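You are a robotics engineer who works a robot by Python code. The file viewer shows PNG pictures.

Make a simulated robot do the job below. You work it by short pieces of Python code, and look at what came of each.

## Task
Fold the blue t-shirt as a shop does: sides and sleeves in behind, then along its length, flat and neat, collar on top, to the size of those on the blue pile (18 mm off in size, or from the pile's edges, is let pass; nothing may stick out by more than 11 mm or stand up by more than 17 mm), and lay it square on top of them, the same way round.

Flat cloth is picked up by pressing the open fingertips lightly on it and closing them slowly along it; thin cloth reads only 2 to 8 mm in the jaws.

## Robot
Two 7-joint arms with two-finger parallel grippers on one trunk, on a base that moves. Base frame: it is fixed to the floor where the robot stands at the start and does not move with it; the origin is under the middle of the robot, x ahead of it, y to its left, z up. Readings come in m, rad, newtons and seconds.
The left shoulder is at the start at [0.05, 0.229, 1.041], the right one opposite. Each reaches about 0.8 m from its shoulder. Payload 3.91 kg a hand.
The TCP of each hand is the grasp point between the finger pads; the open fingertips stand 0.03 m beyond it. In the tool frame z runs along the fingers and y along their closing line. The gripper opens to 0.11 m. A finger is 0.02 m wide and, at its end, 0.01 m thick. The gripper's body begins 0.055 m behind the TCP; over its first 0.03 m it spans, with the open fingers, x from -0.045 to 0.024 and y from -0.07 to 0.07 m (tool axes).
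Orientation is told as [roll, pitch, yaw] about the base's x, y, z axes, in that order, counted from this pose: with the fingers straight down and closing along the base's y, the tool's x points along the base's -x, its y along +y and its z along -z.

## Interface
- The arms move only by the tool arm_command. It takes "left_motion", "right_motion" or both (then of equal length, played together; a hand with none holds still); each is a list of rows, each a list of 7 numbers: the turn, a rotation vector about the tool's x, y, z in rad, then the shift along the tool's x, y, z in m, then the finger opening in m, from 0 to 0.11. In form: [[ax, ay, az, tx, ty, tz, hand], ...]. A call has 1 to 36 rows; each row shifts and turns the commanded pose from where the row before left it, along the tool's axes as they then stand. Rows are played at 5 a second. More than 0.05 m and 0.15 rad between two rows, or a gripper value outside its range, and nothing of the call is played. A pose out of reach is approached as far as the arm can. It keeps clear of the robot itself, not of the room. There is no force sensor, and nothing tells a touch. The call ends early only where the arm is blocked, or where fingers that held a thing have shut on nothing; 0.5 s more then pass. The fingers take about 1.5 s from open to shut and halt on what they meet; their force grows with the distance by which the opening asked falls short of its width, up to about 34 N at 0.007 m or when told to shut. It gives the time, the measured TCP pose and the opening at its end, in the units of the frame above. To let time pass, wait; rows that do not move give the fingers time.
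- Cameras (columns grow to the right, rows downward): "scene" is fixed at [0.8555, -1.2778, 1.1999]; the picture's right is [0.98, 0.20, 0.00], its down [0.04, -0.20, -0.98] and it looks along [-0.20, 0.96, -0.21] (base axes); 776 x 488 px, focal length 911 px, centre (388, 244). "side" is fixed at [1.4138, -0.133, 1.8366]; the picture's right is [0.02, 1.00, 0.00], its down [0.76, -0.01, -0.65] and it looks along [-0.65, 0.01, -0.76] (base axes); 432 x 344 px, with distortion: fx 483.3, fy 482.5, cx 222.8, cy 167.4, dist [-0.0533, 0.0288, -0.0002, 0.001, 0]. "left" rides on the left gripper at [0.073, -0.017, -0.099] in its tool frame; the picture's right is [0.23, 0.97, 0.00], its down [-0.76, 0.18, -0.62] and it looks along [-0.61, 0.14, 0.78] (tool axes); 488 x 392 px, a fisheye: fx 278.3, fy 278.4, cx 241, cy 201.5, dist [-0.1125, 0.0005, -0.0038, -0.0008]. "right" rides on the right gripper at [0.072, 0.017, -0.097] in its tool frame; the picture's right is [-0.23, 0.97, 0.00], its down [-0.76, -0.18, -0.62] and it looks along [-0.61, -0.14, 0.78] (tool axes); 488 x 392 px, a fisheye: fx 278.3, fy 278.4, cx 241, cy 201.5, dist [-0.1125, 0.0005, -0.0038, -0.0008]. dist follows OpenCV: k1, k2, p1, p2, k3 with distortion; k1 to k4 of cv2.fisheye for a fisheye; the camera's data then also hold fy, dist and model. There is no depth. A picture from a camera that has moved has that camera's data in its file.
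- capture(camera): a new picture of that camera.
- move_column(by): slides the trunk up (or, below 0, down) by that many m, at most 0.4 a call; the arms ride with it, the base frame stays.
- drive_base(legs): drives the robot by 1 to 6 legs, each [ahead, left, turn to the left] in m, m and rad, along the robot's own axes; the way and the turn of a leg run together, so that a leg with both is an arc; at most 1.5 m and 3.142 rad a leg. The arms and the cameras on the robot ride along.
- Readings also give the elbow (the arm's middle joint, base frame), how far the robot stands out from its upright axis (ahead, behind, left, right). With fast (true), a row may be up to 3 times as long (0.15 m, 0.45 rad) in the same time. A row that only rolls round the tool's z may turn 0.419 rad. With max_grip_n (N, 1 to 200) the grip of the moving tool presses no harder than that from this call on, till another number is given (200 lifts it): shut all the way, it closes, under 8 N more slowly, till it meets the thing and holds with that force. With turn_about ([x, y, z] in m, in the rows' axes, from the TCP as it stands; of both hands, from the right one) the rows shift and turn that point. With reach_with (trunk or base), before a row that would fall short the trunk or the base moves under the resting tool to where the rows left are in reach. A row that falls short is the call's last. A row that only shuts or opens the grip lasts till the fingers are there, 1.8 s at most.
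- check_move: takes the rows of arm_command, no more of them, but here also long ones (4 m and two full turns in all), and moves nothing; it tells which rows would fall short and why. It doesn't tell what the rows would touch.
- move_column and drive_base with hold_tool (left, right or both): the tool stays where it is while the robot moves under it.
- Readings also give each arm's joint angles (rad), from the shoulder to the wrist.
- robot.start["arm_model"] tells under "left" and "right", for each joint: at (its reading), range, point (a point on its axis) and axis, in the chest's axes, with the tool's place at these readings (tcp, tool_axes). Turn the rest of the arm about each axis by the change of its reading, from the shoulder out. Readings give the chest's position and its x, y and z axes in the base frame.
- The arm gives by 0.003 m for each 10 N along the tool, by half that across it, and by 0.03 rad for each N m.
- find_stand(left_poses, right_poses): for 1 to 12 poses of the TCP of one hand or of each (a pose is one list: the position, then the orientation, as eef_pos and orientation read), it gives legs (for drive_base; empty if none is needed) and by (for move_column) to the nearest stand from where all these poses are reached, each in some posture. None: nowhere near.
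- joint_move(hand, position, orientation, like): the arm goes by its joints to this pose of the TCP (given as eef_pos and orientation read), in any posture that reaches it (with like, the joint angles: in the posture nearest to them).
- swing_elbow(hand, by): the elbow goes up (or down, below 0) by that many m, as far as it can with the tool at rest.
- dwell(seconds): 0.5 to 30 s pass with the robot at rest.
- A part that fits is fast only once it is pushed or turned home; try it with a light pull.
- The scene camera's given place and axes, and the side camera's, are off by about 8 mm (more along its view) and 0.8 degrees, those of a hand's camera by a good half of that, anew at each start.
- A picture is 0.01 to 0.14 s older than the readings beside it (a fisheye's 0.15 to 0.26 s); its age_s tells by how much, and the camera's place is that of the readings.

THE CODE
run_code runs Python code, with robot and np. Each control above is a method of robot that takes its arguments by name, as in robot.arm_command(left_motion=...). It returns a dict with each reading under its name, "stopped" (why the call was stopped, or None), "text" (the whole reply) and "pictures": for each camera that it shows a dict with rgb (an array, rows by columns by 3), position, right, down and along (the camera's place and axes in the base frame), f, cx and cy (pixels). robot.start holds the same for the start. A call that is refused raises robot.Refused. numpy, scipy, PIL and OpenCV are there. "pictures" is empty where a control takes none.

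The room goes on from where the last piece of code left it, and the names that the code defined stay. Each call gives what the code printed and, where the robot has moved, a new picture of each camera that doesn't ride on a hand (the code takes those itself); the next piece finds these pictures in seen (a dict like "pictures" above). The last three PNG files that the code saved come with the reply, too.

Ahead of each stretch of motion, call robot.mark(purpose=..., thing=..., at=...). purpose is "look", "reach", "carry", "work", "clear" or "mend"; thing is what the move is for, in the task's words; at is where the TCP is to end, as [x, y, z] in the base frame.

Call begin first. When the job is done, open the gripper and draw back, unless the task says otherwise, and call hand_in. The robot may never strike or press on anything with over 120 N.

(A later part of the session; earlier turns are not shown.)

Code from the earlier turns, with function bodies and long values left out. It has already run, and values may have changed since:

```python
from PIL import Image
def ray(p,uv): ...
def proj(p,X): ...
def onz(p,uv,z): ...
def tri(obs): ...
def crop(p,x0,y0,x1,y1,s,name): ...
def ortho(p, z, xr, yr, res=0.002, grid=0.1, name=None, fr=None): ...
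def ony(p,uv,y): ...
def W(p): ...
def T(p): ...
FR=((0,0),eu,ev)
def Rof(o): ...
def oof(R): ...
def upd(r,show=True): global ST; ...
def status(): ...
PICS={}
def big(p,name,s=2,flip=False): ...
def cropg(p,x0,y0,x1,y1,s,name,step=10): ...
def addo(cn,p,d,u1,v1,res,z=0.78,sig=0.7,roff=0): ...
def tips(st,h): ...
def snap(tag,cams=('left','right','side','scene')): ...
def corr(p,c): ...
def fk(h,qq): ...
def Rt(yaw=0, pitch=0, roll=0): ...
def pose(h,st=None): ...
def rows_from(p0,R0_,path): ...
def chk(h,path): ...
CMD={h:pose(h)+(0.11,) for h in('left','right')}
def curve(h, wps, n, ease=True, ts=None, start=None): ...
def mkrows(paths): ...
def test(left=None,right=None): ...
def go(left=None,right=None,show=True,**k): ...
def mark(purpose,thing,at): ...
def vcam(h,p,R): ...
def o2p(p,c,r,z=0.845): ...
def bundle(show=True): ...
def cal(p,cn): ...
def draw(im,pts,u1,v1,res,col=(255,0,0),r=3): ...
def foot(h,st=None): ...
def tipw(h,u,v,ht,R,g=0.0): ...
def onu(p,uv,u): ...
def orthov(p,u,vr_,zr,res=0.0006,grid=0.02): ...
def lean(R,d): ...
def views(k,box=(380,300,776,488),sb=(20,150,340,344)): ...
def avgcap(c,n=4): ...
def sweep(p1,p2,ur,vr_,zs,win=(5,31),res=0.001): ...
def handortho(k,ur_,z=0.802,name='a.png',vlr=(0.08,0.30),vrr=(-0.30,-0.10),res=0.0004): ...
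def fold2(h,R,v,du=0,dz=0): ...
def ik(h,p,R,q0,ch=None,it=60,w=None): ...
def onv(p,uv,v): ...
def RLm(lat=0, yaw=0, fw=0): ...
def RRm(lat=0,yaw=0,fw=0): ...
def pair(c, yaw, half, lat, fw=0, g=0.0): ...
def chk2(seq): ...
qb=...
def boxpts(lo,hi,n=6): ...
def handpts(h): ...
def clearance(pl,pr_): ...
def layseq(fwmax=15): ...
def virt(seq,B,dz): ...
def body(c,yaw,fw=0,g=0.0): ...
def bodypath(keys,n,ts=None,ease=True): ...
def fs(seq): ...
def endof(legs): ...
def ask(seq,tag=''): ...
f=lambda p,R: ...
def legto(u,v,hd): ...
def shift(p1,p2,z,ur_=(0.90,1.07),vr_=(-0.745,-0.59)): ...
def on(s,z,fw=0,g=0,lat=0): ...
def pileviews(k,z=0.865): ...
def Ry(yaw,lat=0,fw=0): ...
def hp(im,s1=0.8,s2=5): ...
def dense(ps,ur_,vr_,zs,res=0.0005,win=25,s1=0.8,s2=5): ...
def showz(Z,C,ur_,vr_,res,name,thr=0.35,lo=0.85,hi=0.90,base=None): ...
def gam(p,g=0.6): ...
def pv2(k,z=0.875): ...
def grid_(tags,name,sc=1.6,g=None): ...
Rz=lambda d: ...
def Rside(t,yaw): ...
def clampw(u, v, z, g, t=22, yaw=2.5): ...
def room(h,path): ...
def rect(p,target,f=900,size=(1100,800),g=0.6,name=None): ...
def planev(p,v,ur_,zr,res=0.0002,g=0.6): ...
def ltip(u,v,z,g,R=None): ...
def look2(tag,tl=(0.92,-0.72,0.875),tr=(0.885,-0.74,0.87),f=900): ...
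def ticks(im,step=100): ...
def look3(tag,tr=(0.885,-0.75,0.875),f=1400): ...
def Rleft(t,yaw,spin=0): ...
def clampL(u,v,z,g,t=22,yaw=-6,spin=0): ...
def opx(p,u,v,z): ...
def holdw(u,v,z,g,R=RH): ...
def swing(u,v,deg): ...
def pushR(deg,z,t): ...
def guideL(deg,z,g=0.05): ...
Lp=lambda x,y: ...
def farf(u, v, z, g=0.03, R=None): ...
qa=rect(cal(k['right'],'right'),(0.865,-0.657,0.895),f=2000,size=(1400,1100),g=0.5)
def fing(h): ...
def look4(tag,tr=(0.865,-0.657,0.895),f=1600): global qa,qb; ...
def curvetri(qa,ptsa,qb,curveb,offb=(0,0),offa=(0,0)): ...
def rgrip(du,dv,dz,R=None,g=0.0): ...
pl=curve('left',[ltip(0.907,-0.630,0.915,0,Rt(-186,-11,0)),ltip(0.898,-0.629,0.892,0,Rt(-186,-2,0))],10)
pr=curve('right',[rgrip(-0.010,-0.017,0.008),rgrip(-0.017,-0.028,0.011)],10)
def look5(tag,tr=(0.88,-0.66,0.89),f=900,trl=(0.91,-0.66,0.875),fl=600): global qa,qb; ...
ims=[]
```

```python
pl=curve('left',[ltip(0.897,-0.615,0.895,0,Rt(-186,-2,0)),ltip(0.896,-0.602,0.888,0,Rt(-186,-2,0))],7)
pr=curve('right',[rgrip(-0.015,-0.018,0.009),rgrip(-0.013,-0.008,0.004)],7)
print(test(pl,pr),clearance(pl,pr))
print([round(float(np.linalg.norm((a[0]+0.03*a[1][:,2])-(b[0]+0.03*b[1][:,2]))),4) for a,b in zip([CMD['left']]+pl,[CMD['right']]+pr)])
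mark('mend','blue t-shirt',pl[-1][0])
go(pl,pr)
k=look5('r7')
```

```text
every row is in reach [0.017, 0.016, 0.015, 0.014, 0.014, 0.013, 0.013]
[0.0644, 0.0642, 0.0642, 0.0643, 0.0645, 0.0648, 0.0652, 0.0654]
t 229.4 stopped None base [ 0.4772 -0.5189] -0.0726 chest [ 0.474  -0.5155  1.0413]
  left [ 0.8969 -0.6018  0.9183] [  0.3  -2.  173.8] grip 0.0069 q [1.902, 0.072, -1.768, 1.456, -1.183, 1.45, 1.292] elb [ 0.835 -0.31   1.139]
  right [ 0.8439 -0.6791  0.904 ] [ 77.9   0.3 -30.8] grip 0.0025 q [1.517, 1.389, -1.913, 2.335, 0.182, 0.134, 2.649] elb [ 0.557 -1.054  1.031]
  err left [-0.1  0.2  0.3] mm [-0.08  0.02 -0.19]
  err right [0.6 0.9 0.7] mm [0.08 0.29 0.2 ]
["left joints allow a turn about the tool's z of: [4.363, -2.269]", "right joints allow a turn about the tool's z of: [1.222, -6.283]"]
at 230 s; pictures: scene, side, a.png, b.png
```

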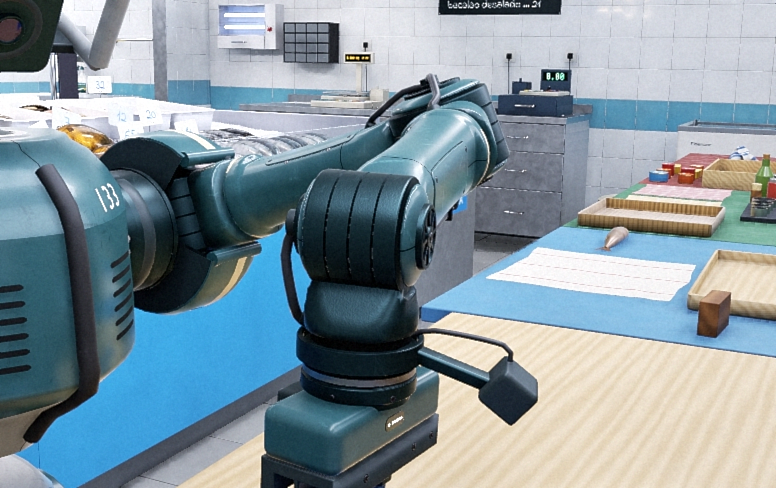

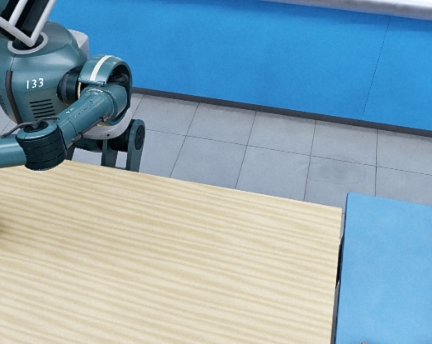

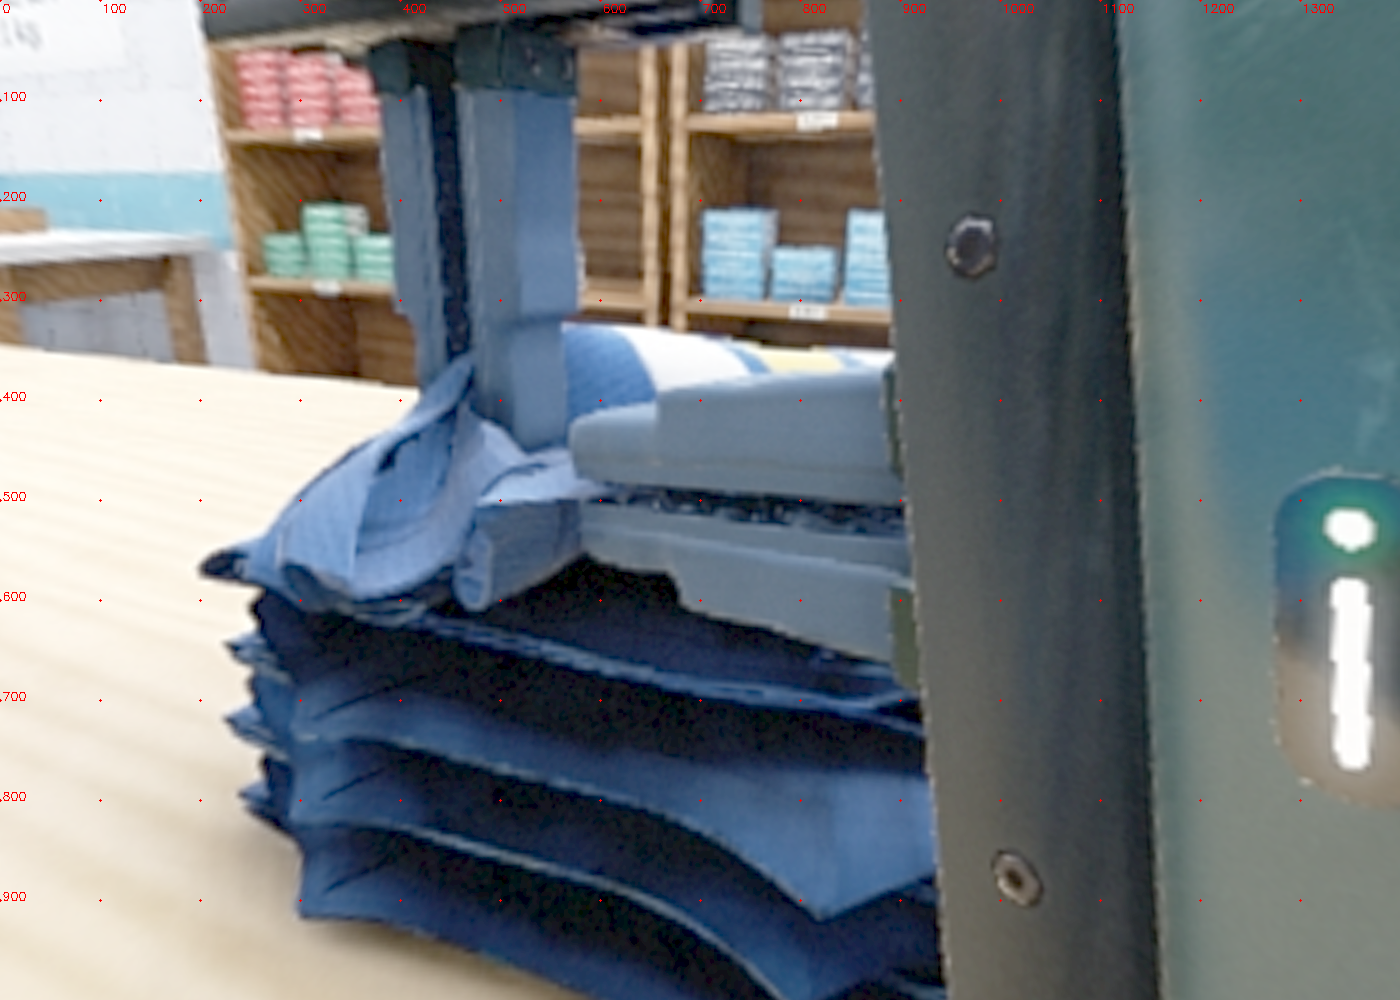

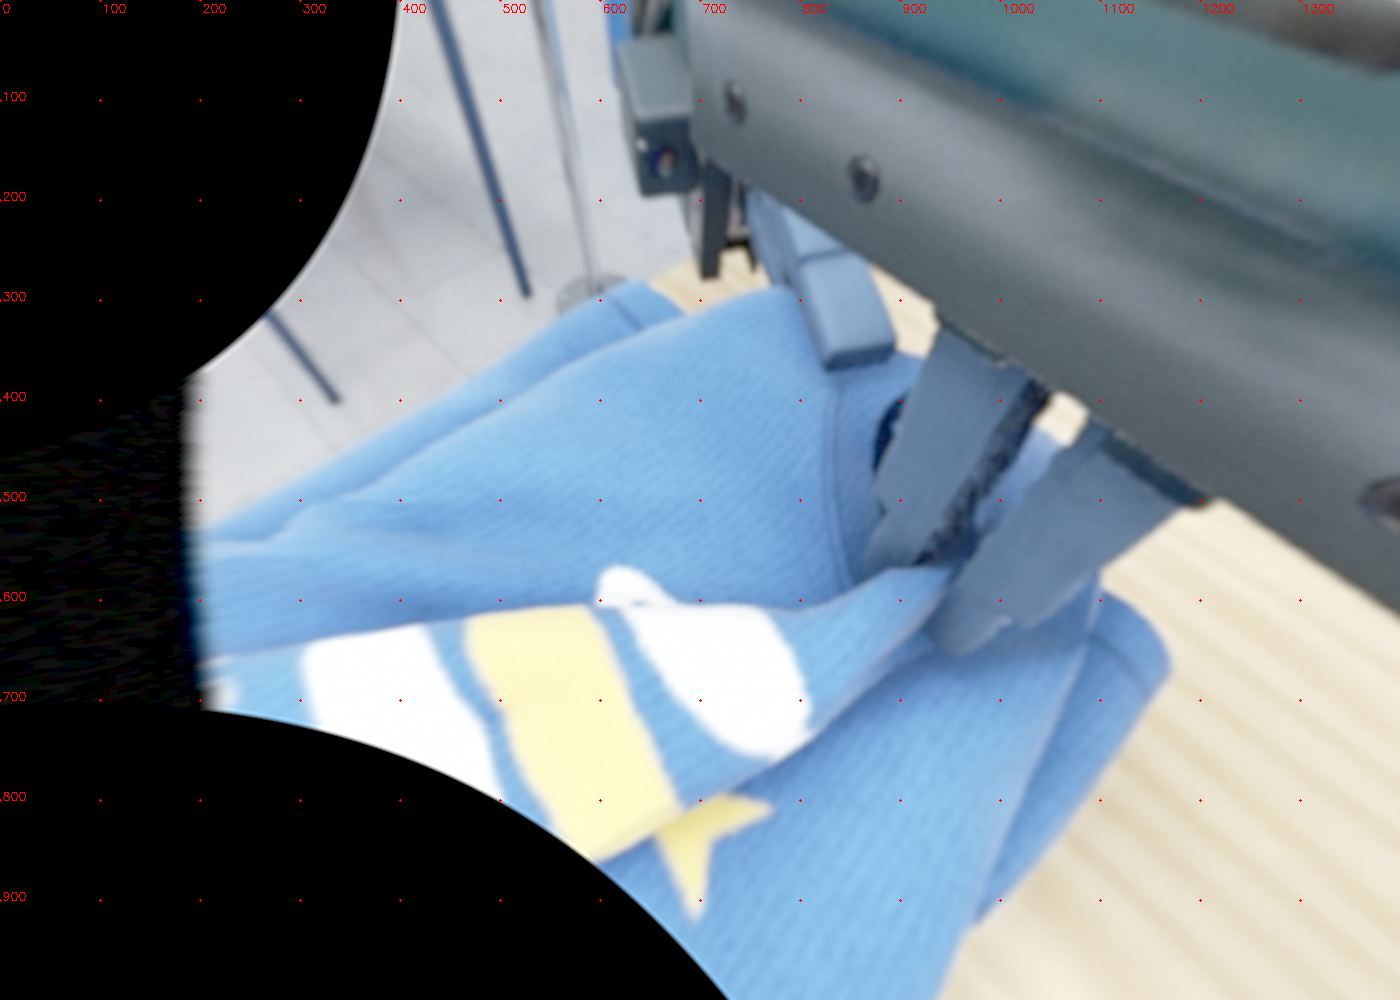

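```python
for nm,uv in dict(Lfold=(1101,580),Lfold2=(1060,700),Lfold3=(1000,840),hemL=(1170,665),hemL2=(1080,800),Rf=(690,315),Rf2=(500,405),Rf3=(300,510),hemR=(640,280),ytail1=(772,808),ytail2=(695,918)).items():
    print(nm,[np.round(T(onz(qb,np.array(uv,float),z)),3).ravel() for z in(0.865,0.875,0.885,0.895)])
q=rect(cal(k['right'],'right'),(0.86,-0.61,0.885),f=2000,size=(1400,1000),g=0.55);Image.fromarray(ticks(q['rgb'])).save('a.png')
```

```text
Lfold [array([ 0.845, -0.57 ,  0.865]), array([ 0.854, -0.572,  0.875]), array([ 0.862, -0.574,  0.885]), array([ 0.871, -0.576,  0.895])]
Lfold2 [array([ 0.883, -0.562,  0.865]), array([ 0.889, -0.565,  0.875]), array([ 0.895, -0.567,  0.885]), array([ 0.901, -0.569,  0.895])]
Lfold3 [array([ 0.92 , -0.557,  0.865]), array([ 0.923, -0.559,  0.875]), array([ 0.927, -0.562,  0.885]), array([ 0.93 , -0.565,  0.895])]
hemL [array([ 0.855, -0.547,  0.865]), array([ 0.863, -0.551,  0.875]), array([ 0.871, -0.554,  0.885]), array([ 0.879, -0.557,  0.895])]
hemL2 [array([ 0.9  , -0.549,  0.865]), array([ 0.905, -0.552,  0.875]), array([ 0.91 , -0.555,  0.885]), array([ 0.914, -0.558,  0.895])]
Rf [array([ 0.852, -0.725,  0.865]), array([ 0.86 , -0.716,  0.875]), array([ 0.868, -0.708,  0.885]), array([ 0.876, -0.699,  0.895])]
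Rf2 [array([ 0.927, -0.737,  0.865]), array([ 0.93 , -0.727,  0.875]), array([ 0.933, -0.718,  0.885]), array([ 0.936, -0.708,  0.895])]
Rf3 [array([ 0.992, -0.743,  0.865]), array([ 0.99 , -0.733,  0.875]), array([ 0.989, -0.723,  0.885]), array([ 0.988, -0.714,  0.895])]
hemR [array([ 0.852, -0.753,  0.865]), array([ 0.86 , -0.742,  0.875]), array([ 0.868, -0.732,  0.885]), array([ 0.876, -0.721,  0.895])]
ytail1 [array([ 0.95 , -0.595,  0.865]), array([ 0.952, -0.595,  0.875]), array([ 0.953, -0.595,  0.885]), array([ 0.955, -0.595,  0.895])]
ytail2 [array([ 0.977, -0.593,  0.865]), array([ 0.976, -0.593,  0.875]), array([ 0.976, -0.593,  0.885]), array([ 0.976, -0.593,  0.895])]
at 230 s; pictures: a.png
```

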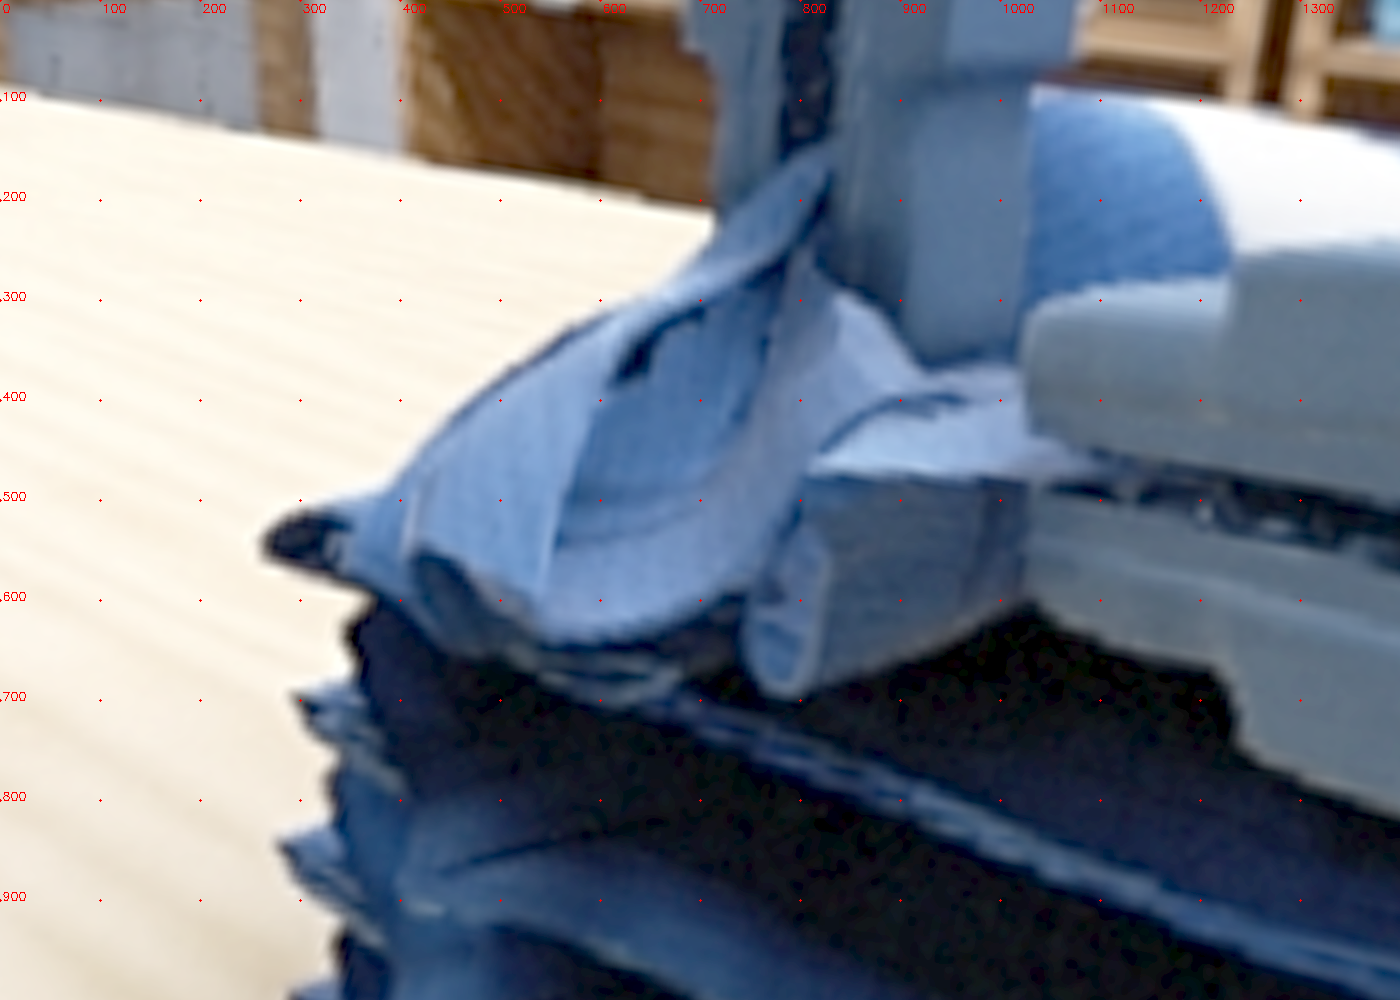

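```python
Rl=Rt(-186,-2,0)
pl=[ltip(0.896,-0.602,0.888,0.016,Rl),ltip(0.896,-0.602,0.889,0.026,Rl),ltip(0.896,-0.602,0.893,0.032,Rl)]
pl+=curve('left',[ltip(0.897,-0.602,0.93,0.036,Rt(-186,-2,0)),ltip(0.903,-0.605,0.96,0.036,Rt(-186,0,0))],9,start=pl[-1])
pr=[CMD['right']]*3+curve('right',[rgrip(-0.018,-0.028,0.011),rgrip(-0.022,-0.050,0.012)],9)
print(test(pl,pr),clearance(pl,pr))
mark('mend','blue t-shirt',pr[-1][0])
go(pl,pr)
k=look5('r8')
```

```text
every row is in reach [0.013, 0.013, 0.013, 0.016, 0.019, 0.023, 0.029, 0.034, 0.04, 0.045, 0.05, 0.053]
t 232.7 stopped None base [ 0.4772 -0.5189] -0.0726 chest [ 0.474  -0.5156  1.0412]
  left [ 0.903  -0.6051  0.9894] [ -0.4   0.2 173.9] grip 0.0345 q [2.011, 0.049, -1.695, 1.361, -1.126, 1.574, 1.253] elb [ 0.823 -0.317  1.171]
  right [ 0.8354 -0.7218  0.9114] [ 77.9   0.2 -30.9] grip 0.0025 q [1.724, 1.538, -2.086, 2.307, -0.093, 0.302, 2.918] elb [ 0.512 -1.058  1.036]
  err left [ 0.  -0.1 -0.6] mm [ 0.37 -0.27 -0.09]
  err right [1.1 0.2 0.1] mm [0.05 0.24 0.08]
["left joints allow a turn about the tool's z of: [4.189, -2.269]", "right joints allow a turn about the tool's z of: [0.175, -5.934]"]
at 233 s; pictures: scene, side, a.png, b.png
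```

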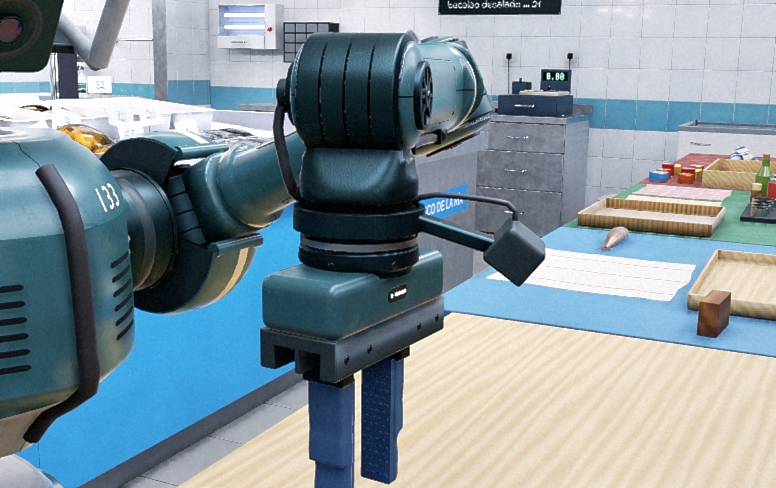

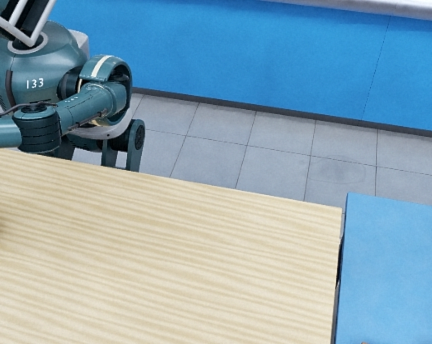

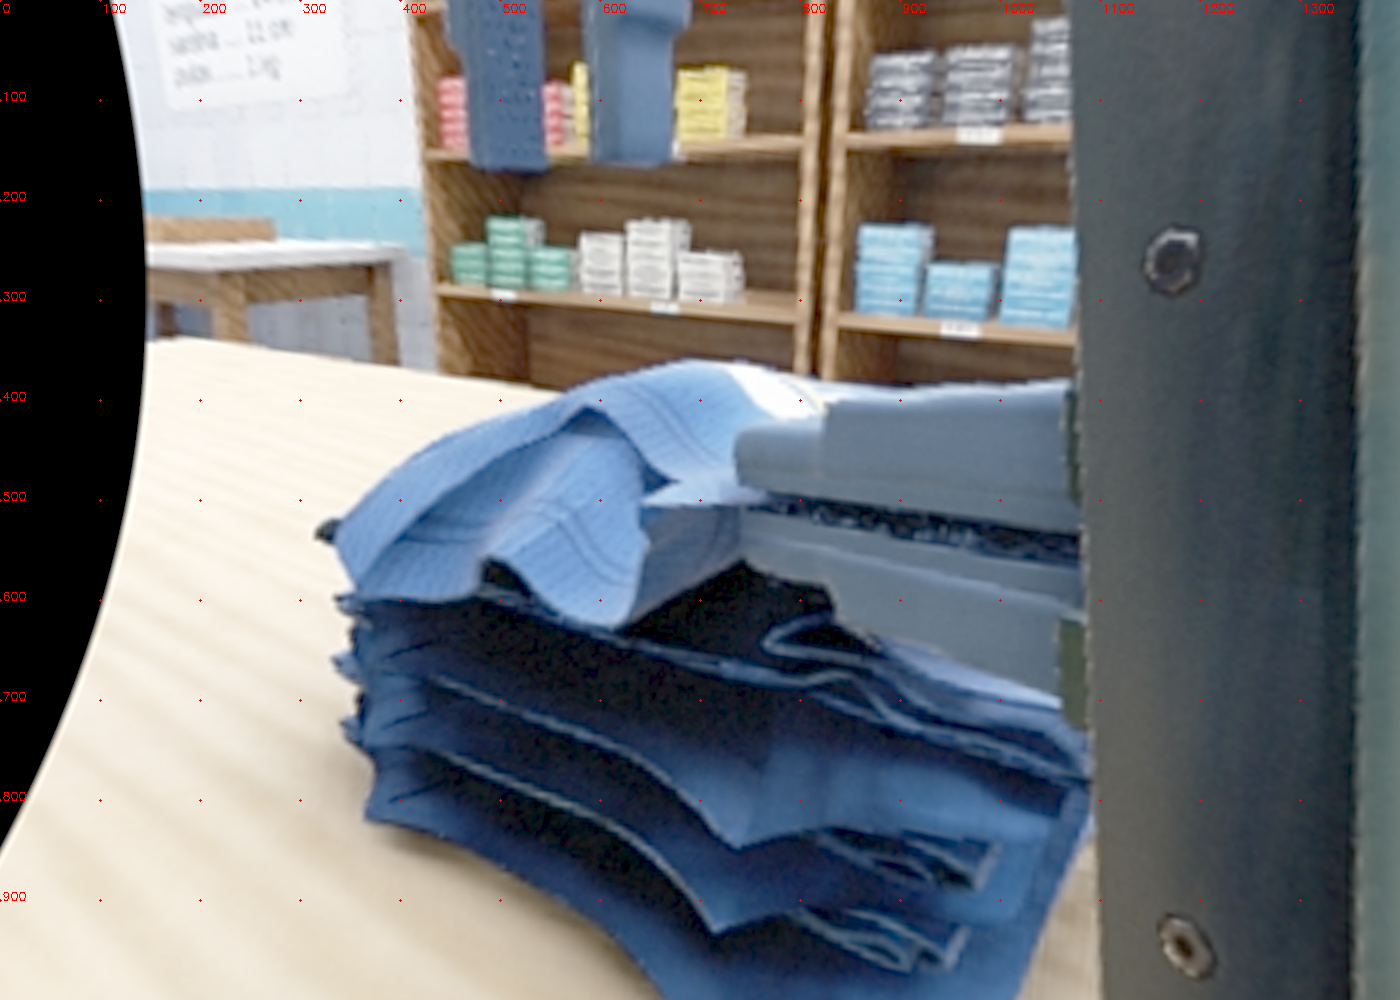

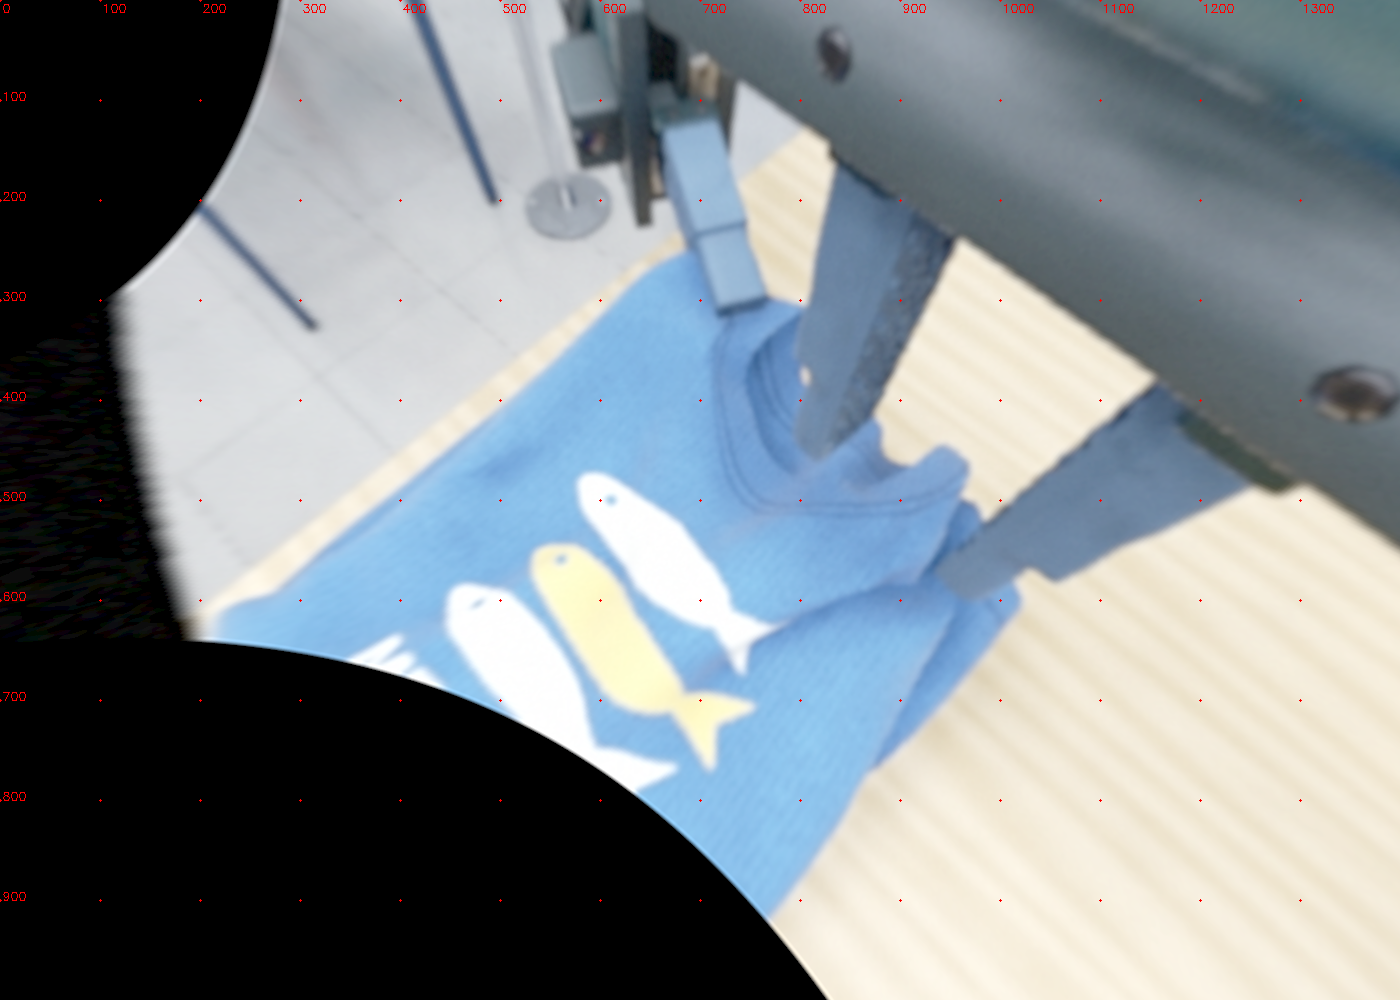

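```python
for nm,uv in dict(Rf=(645,272),Rf2=(520,385),Rf3=(400,490),Rf4=(275,595),Rf5=(218,615),nose=(583,480),Lsh=(968,470),Lneck=(945,447),Lfold=(977,510),hemL=(1020,600),Lf2=(870,770),Lf3=(770,915),ytail1=(753,707),ytail2=(711,769)).items():
    print(nm,[np.round(T(onz(qb,np.array(uv,float),z)),3).ravel() for z in(0.865,0.875,0.885,0.895)])
for yaw in(-31,-27,-24):
    pr=curve('right',[rgrip(-0.027,-0.075,0.010,Rside(12,yaw))],6)
    print(yaw,test(None,pr))
q=rect(cal(k['left'],'left'),(0.88,-0.60,0.885),f=1400,size=(1400,1000),g=0.7);Image.fromarray(ticks(q['rgb'])).save('b.png')
```

```text
Rf [array([ 0.839, -0.762,  0.865]), array([ 0.845, -0.755,  0.875]), array([ 0.851, -0.747,  0.885]), array([ 0.857, -0.74 ,  0.895])]
Rf2 [array([ 0.921, -0.757,  0.865]), array([ 0.923, -0.75 ,  0.875]), array([ 0.925, -0.743,  0.885]), array([ 0.928, -0.736,  0.895])]
Rf3 [array([ 0.986, -0.755,  0.865]), array([ 0.986, -0.748,  0.875]), array([ 0.985, -0.741,  0.885]), array([ 0.985, -0.734,  0.895])]
Rf4 [array([ 1.044, -0.754,  0.865]), array([ 1.041, -0.747,  0.875]), array([ 1.038, -0.74 ,  0.885]), array([ 1.035, -0.733,  0.895])]
Rf5 [array([ 1.063, -0.763,  0.865]), array([ 1.059, -0.756,  0.875]), array([ 1.055, -0.748,  0.885]), array([ 1.051, -0.741,  0.895])]
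nose [array([ 0.933, -0.704,  0.865]), array([ 0.935, -0.699,  0.875]), array([ 0.937, -0.694,  0.885]), array([ 0.939, -0.69 ,  0.895])]
Lsh [array([ 0.822, -0.591,  0.865]), array([ 0.829, -0.592,  0.875]), array([ 0.836, -0.592,  0.885]), array([ 0.843, -0.593,  0.895])]
Lneck [array([ 0.82 , -0.604,  0.865]), array([ 0.827, -0.604,  0.875]), array([ 0.834, -0.604,  0.885]), array([ 0.841, -0.604,  0.895])]
Lfold [array([ 0.835, -0.579,  0.865]), array([ 0.841, -0.58 ,  0.875]), array([ 0.847, -0.581,  0.885]), array([ 0.854, -0.582,  0.895])]
hemL [array([ 0.855, -0.547,  0.865]), array([ 0.86 , -0.549,  0.875]), array([ 0.866, -0.552,  0.885]), array([ 0.871, -0.554,  0.895])]
Lf2 [array([ 0.94 , -0.553,  0.865]), array([ 0.942, -0.555,  0.875]), array([ 0.943, -0.557,  0.885]), array([ 0.945, -0.56 ,  0.895])]
Lf3 [array([ 0.995, -0.551,  0.865]), array([ 0.994, -0.553,  0.875]), array([ 0.993, -0.556,  0.885]), array([ 0.992, -0.558,  0.895])]
ytail1 [array([ 0.952, -0.596,  0.865]), array([ 0.953, -0.596,  0.875]), array([ 0.954, -0.596,  0.885]), array([ 0.955, -0.596,  0.895])]
ytail2 [array([ 0.977, -0.593,  0.865]), array([ 0.977, -0.593,  0.875]), array([ 0.977, -0.594,  0.885]), array([ 0.976, -0.594,  0.895])]
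-31 every row is in reach
-27 every row is in reach
-24 every row is in reach
at 233 s; pictures: scene, side, b.png
```

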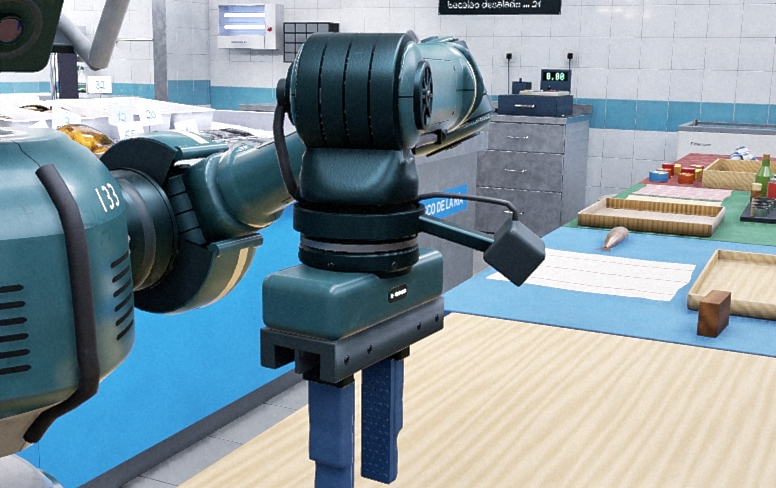

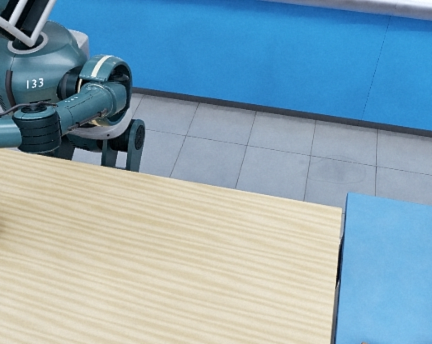

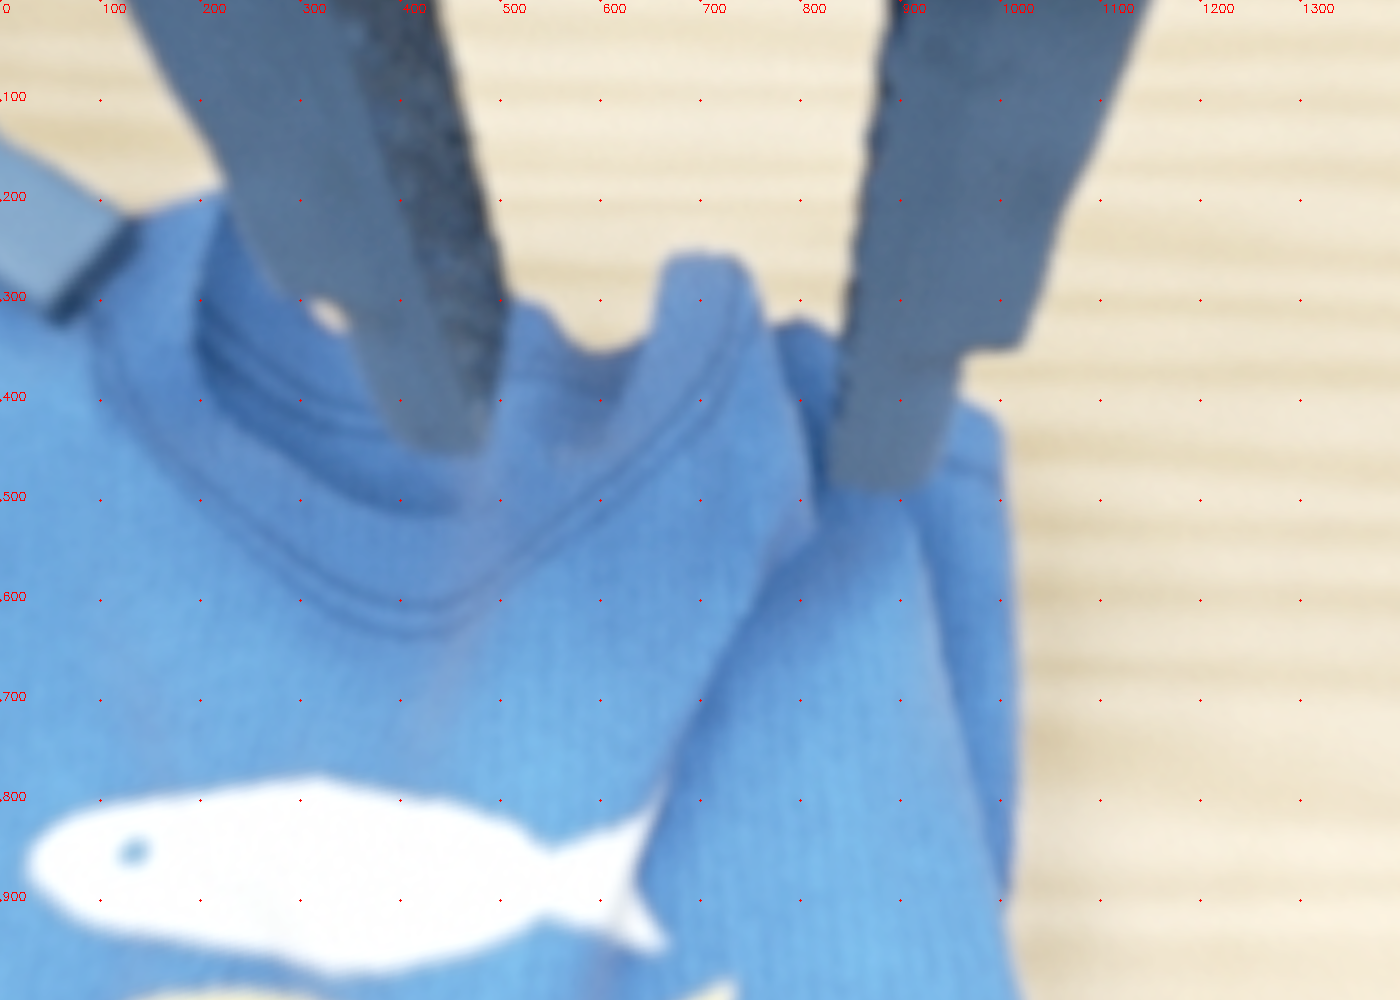

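```python
pr=curve('right',[rgrip(-0.025,-0.071,0.008,Rside(12,-29))],6)
print(test(None,pr))
mark('mend','blue t-shirt',pr[-1][0])
go(None,pr)
k=look5('r9')
q=rect(cal(k['left'],'left'),(0.88,-0.60,0.885),f=1400,size=(1400,1000),g=0.7);Image.fromarray(ticks(q['rgb'])).save('c.png')
```

```text
every row is in reach
t 234.2 stopped None base [ 0.4772 -0.5189] -0.0726 chest [ 0.474  -0.5156  1.0412]
  left [ 0.9029 -0.6053  0.9895] [-3.000e-01  1.000e-01  1.739e+02] grip 0.0345 q [2.011, 0.049, -1.695, 1.361, -1.126, 1.574, 1.255] elb [ 0.823 -0.317  1.171]
  right [ 0.8332 -0.7428  0.9073] [ 77.9   0.2 -29. ] grip 0.0025 q [1.717, 1.581, -2.077, 2.248, -0.136, 0.431, 2.939] elb [ 0.499 -1.058  1.034]
  err right [ 1.   0.7 -0. ] mm [ 0.02  0.19 -0.03]
["right joints allow a turn about the tool's z of: [0.0, -5.934]"]
at 235 s; pictures: scene, side, a.png, b.png, c.png
```

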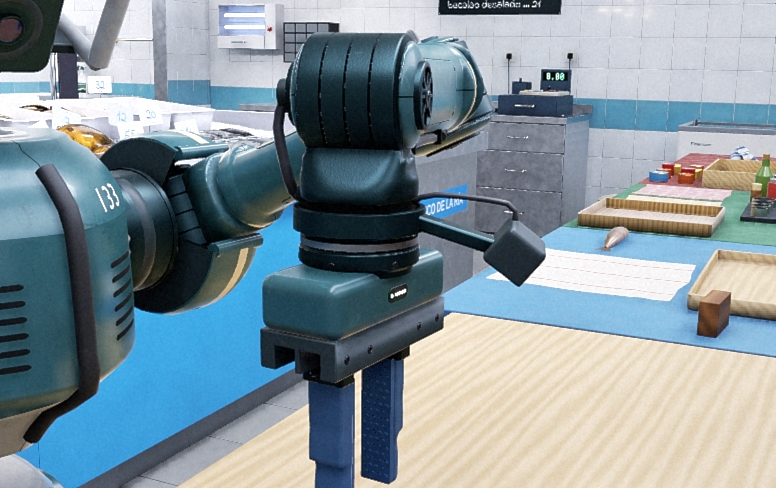

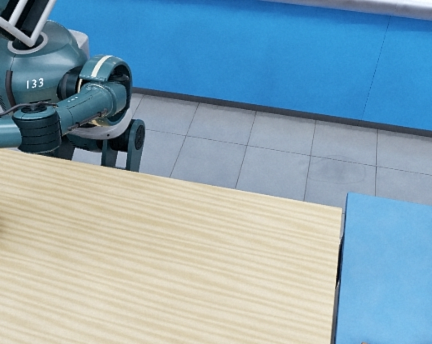

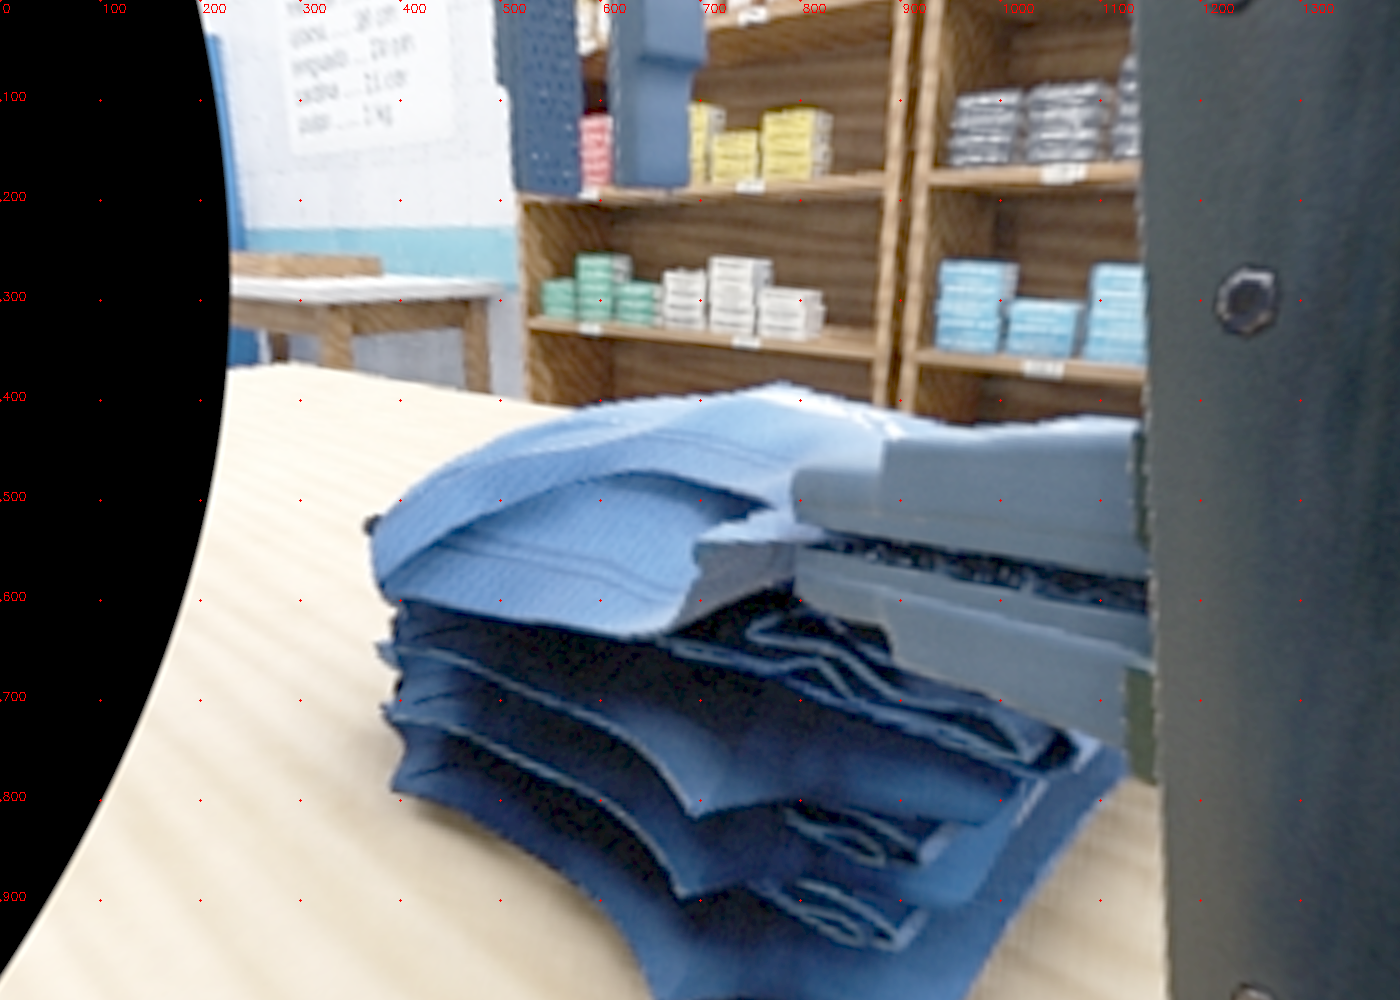

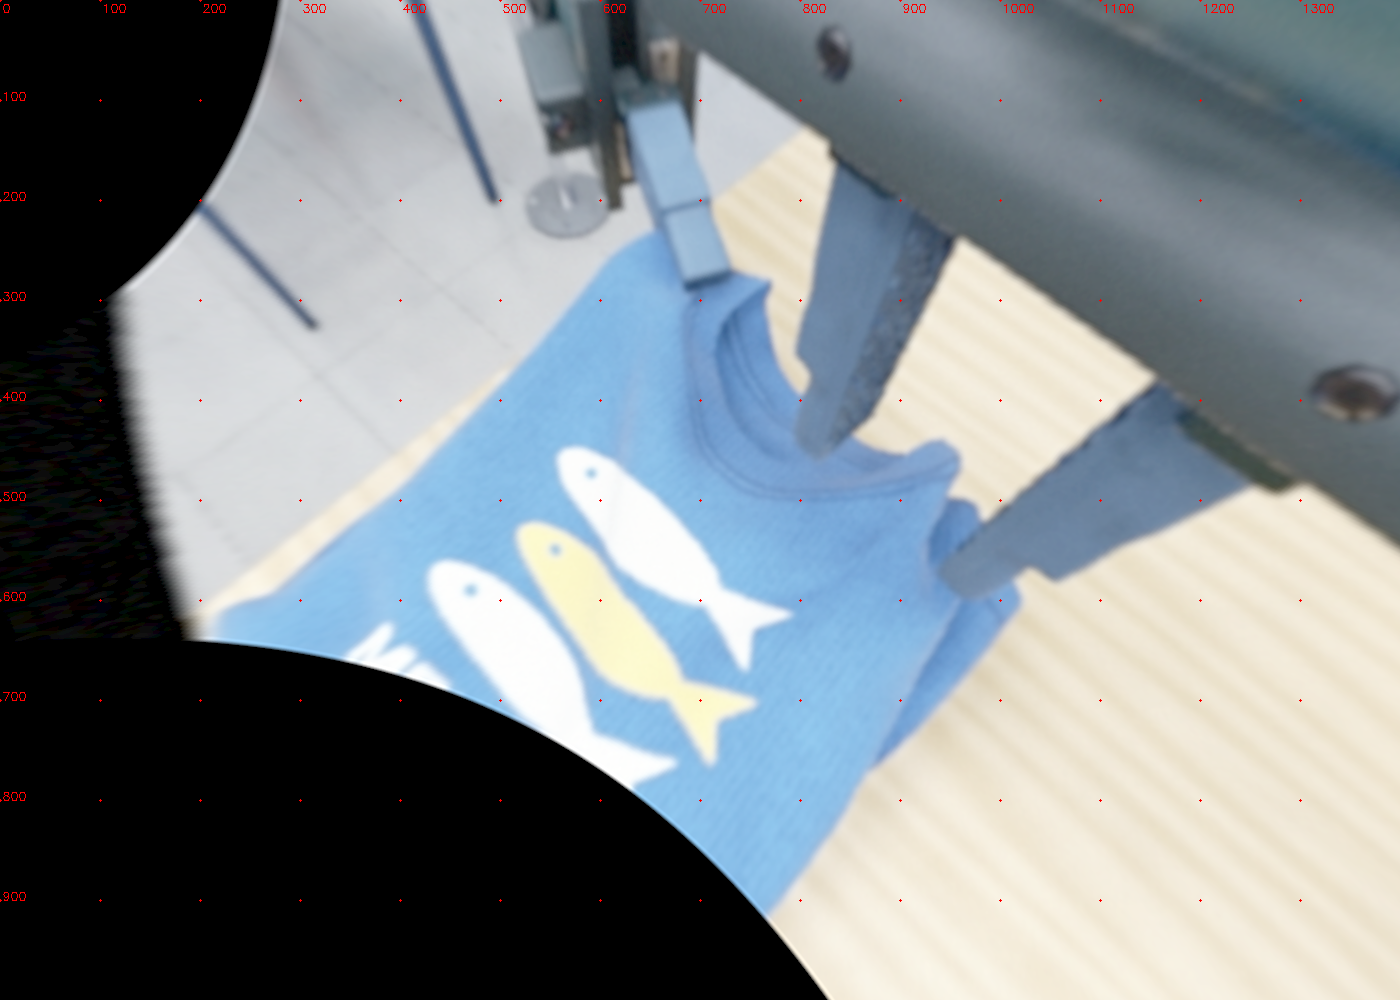

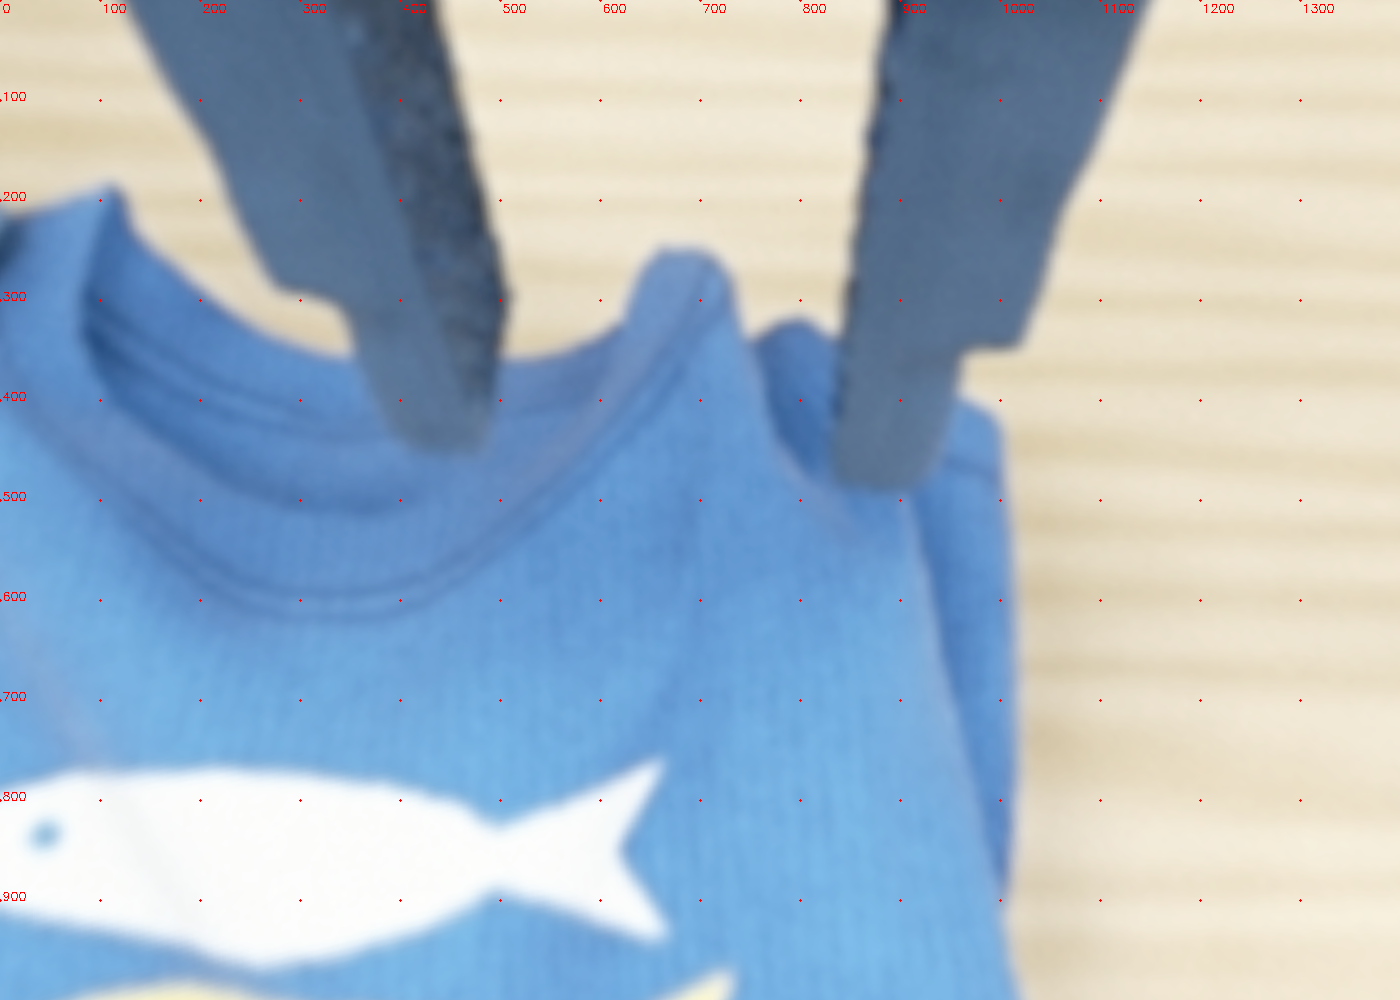

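```python
X,e=tri([(qa,(696,545)),(qb,(770,283))]);print('R neck',T(X).round(4),e)
X,e=tri([(qa,(383,585)),(qb,(930,441))]);print('L neck',T(X).round(4),e)
X,e=tri([(qa,(620,472)),(qb,(795,456))]);print('front collar mid',T(X).round(4),e)
for nm,uv in dict(Rf=(612,260),Rf1=(560,320),Rf2=(505,372),Rf3=(400,485),Rf4=(275,595),Rf5=(218,615),nose=(561,455),Lsh=(960,462),Lfold=(977,510),hemL=(1020,600),Lf2=(870,770),Lf3=(770,915),wt1=(793,614),wt2=(746,670),ytail1=(757,703),ytail2=(711,766)).items():
    print(nm,[np.round(T(onz(qb,np.array(uv,float),z)),3).ravel() for z in(0.865,0.875,0.885,0.895)])
q=rect(cal(k['right'],'right'),(0.85,-0.70,0.875),f=2000,size=(1400,1000),g=0.42);Image.fromarray(ticks(q['rgb'])).save('a.png')
for nm,uv in dict(hump=(785,383),l1=(570,408),l2=(460,455),r=(930,422)).items():
    print(nm,[np.round(onu(qa,np.array(uv,float),u),3).ravel() for u in(0.88,0.91,0.94,0.97)])
```

```text
R neck [ 0.8308 -0.697   0.8999] [array([-6.5, -0.4]), array([-2.8, -0.1])]
L neck [ 0.8257 -0.6095  0.872 ] [array([4.2, 1.5]), array([ 2.6, -0.7])]
front collar mid [ 0.8777 -0.6394  0.8937] [array([10.5,  1.5]), array([ 7.5, -0.4])]
Rf [array([ 0.844, -0.779,  0.865]), array([ 0.85 , -0.771,  0.875]), array([ 0.856, -0.763,  0.885]), array([ 0.862, -0.755,  0.895])]
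Rf1 [array([ 0.885, -0.771,  0.865]), array([ 0.889, -0.763,  0.875]), array([ 0.893, -0.755,  0.885]), array([ 0.897, -0.748,  0.895])]
Rf2 [array([ 0.921, -0.767,  0.865]), array([ 0.923, -0.76 ,  0.875]), array([ 0.926, -0.752,  0.885]), array([ 0.928, -0.745,  0.895])]
Rf3 [array([ 0.985, -0.757,  0.865]), array([ 0.985, -0.75 ,  0.875]), array([ 0.984, -0.743,  0.885]), array([ 0.984, -0.736,  0.895])]
Rf4 [array([ 1.045, -0.754,  0.865]), array([ 1.041, -0.747,  0.875]), array([ 1.038, -0.74 ,  0.885]), array([ 1.035, -0.733,  0.895])]
Rf5 [array([ 1.063, -0.763,  0.865]), array([ 1.059, -0.756,  0.875]), array([ 1.055, -0.748,  0.885]), array([ 1.051, -0.741,  0.895])]
nose [array([ 0.931, -0.719,  0.865]), array([ 0.933, -0.713,  0.875]), array([ 0.935, -0.708,  0.885]), array([ 0.937, -0.703,  0.895])]
Lsh [array([ 0.822, -0.596,  0.865]), array([ 0.828, -0.596,  0.875]), array([ 0.835, -0.596,  0.885]), array([ 0.842, -0.596,  0.895])]
Lfold [array([ 0.835, -0.579,  0.865]), array([ 0.841, -0.58 ,  0.875]), array([ 0.847, -0.581,  0.885]), array([ 0.854, -0.582,  0.895])]
hemL [array([ 0.855, -0.547,  0.865]), array([ 0.86 , -0.549,  0.875]), array([ 0.866, -0.552,  0.885]), array([ 0.871, -0.554,  0.895])]
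Lf2 [array([ 0.94 , -0.553,  0.865]), array([ 0.942, -0.555,  0.875]), array([ 0.943, -0.557,  0.885]), array([ 0.945, -0.56 ,  0.895])]
Lf3 [array([ 0.995, -0.551,  0.865]), array([ 0.994, -0.553,  0.875]), array([ 0.993, -0.556,  0.885]), array([ 0.992, -0.558,  0.895])]
wt1 [array([ 0.917, -0.606,  0.865]), array([ 0.92 , -0.606,  0.875]), array([ 0.922, -0.606,  0.885]), array([ 0.925, -0.605,  0.895])]
wt2 [array([ 0.944, -0.606,  0.865]), array([ 0.946, -0.605,  0.875]), array([ 0.947, -0.605,  0.885]), array([ 0.948, -0.605,  0.895])]
ytail1 [array([ 0.95 , -0.595,  0.865]), array([ 0.951, -0.596,  0.875]), array([ 0.952, -0.596,  0.885]), array([ 0.953, -0.596,  0.895])]
ytail2 [array([ 0.976, -0.594,  0.865]), array([ 0.976, -0.594,  0.875]), array([ 0.976, -0.594,  0.885]), array([ 0.976, -0.594,  0.895])]
hump [array([ 0.88 , -0.683,  0.921]), array([ 0.91 , -0.664,  0.915]), array([ 0.94 , -0.644,  0.909]), array([ 0.97 , -0.624,  0.904])]
l1 [array([ 0.88 , -0.616,  0.907]), array([ 0.91 , -0.584,  0.899]), array([ 0.94 , -0.552,  0.891]), array([ 0.97 , -0.52 ,  0.883])]
l2 [array([ 0.88 , -0.567,  0.887]), array([ 0.91 , -0.525,  0.876]), array([ 0.94 , -0.484,  0.864]), array([ 0.97 , -0.443,  0.852])]
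r [array([ 0.88 , -0.717,  0.916]), array([ 0.91 , -0.704,  0.91 ]), array([ 0.94 , -0.69 ,  0.904]), array([ 0.97 , -0.677,  0.897])]
at 235 s; pictures: a.png
```

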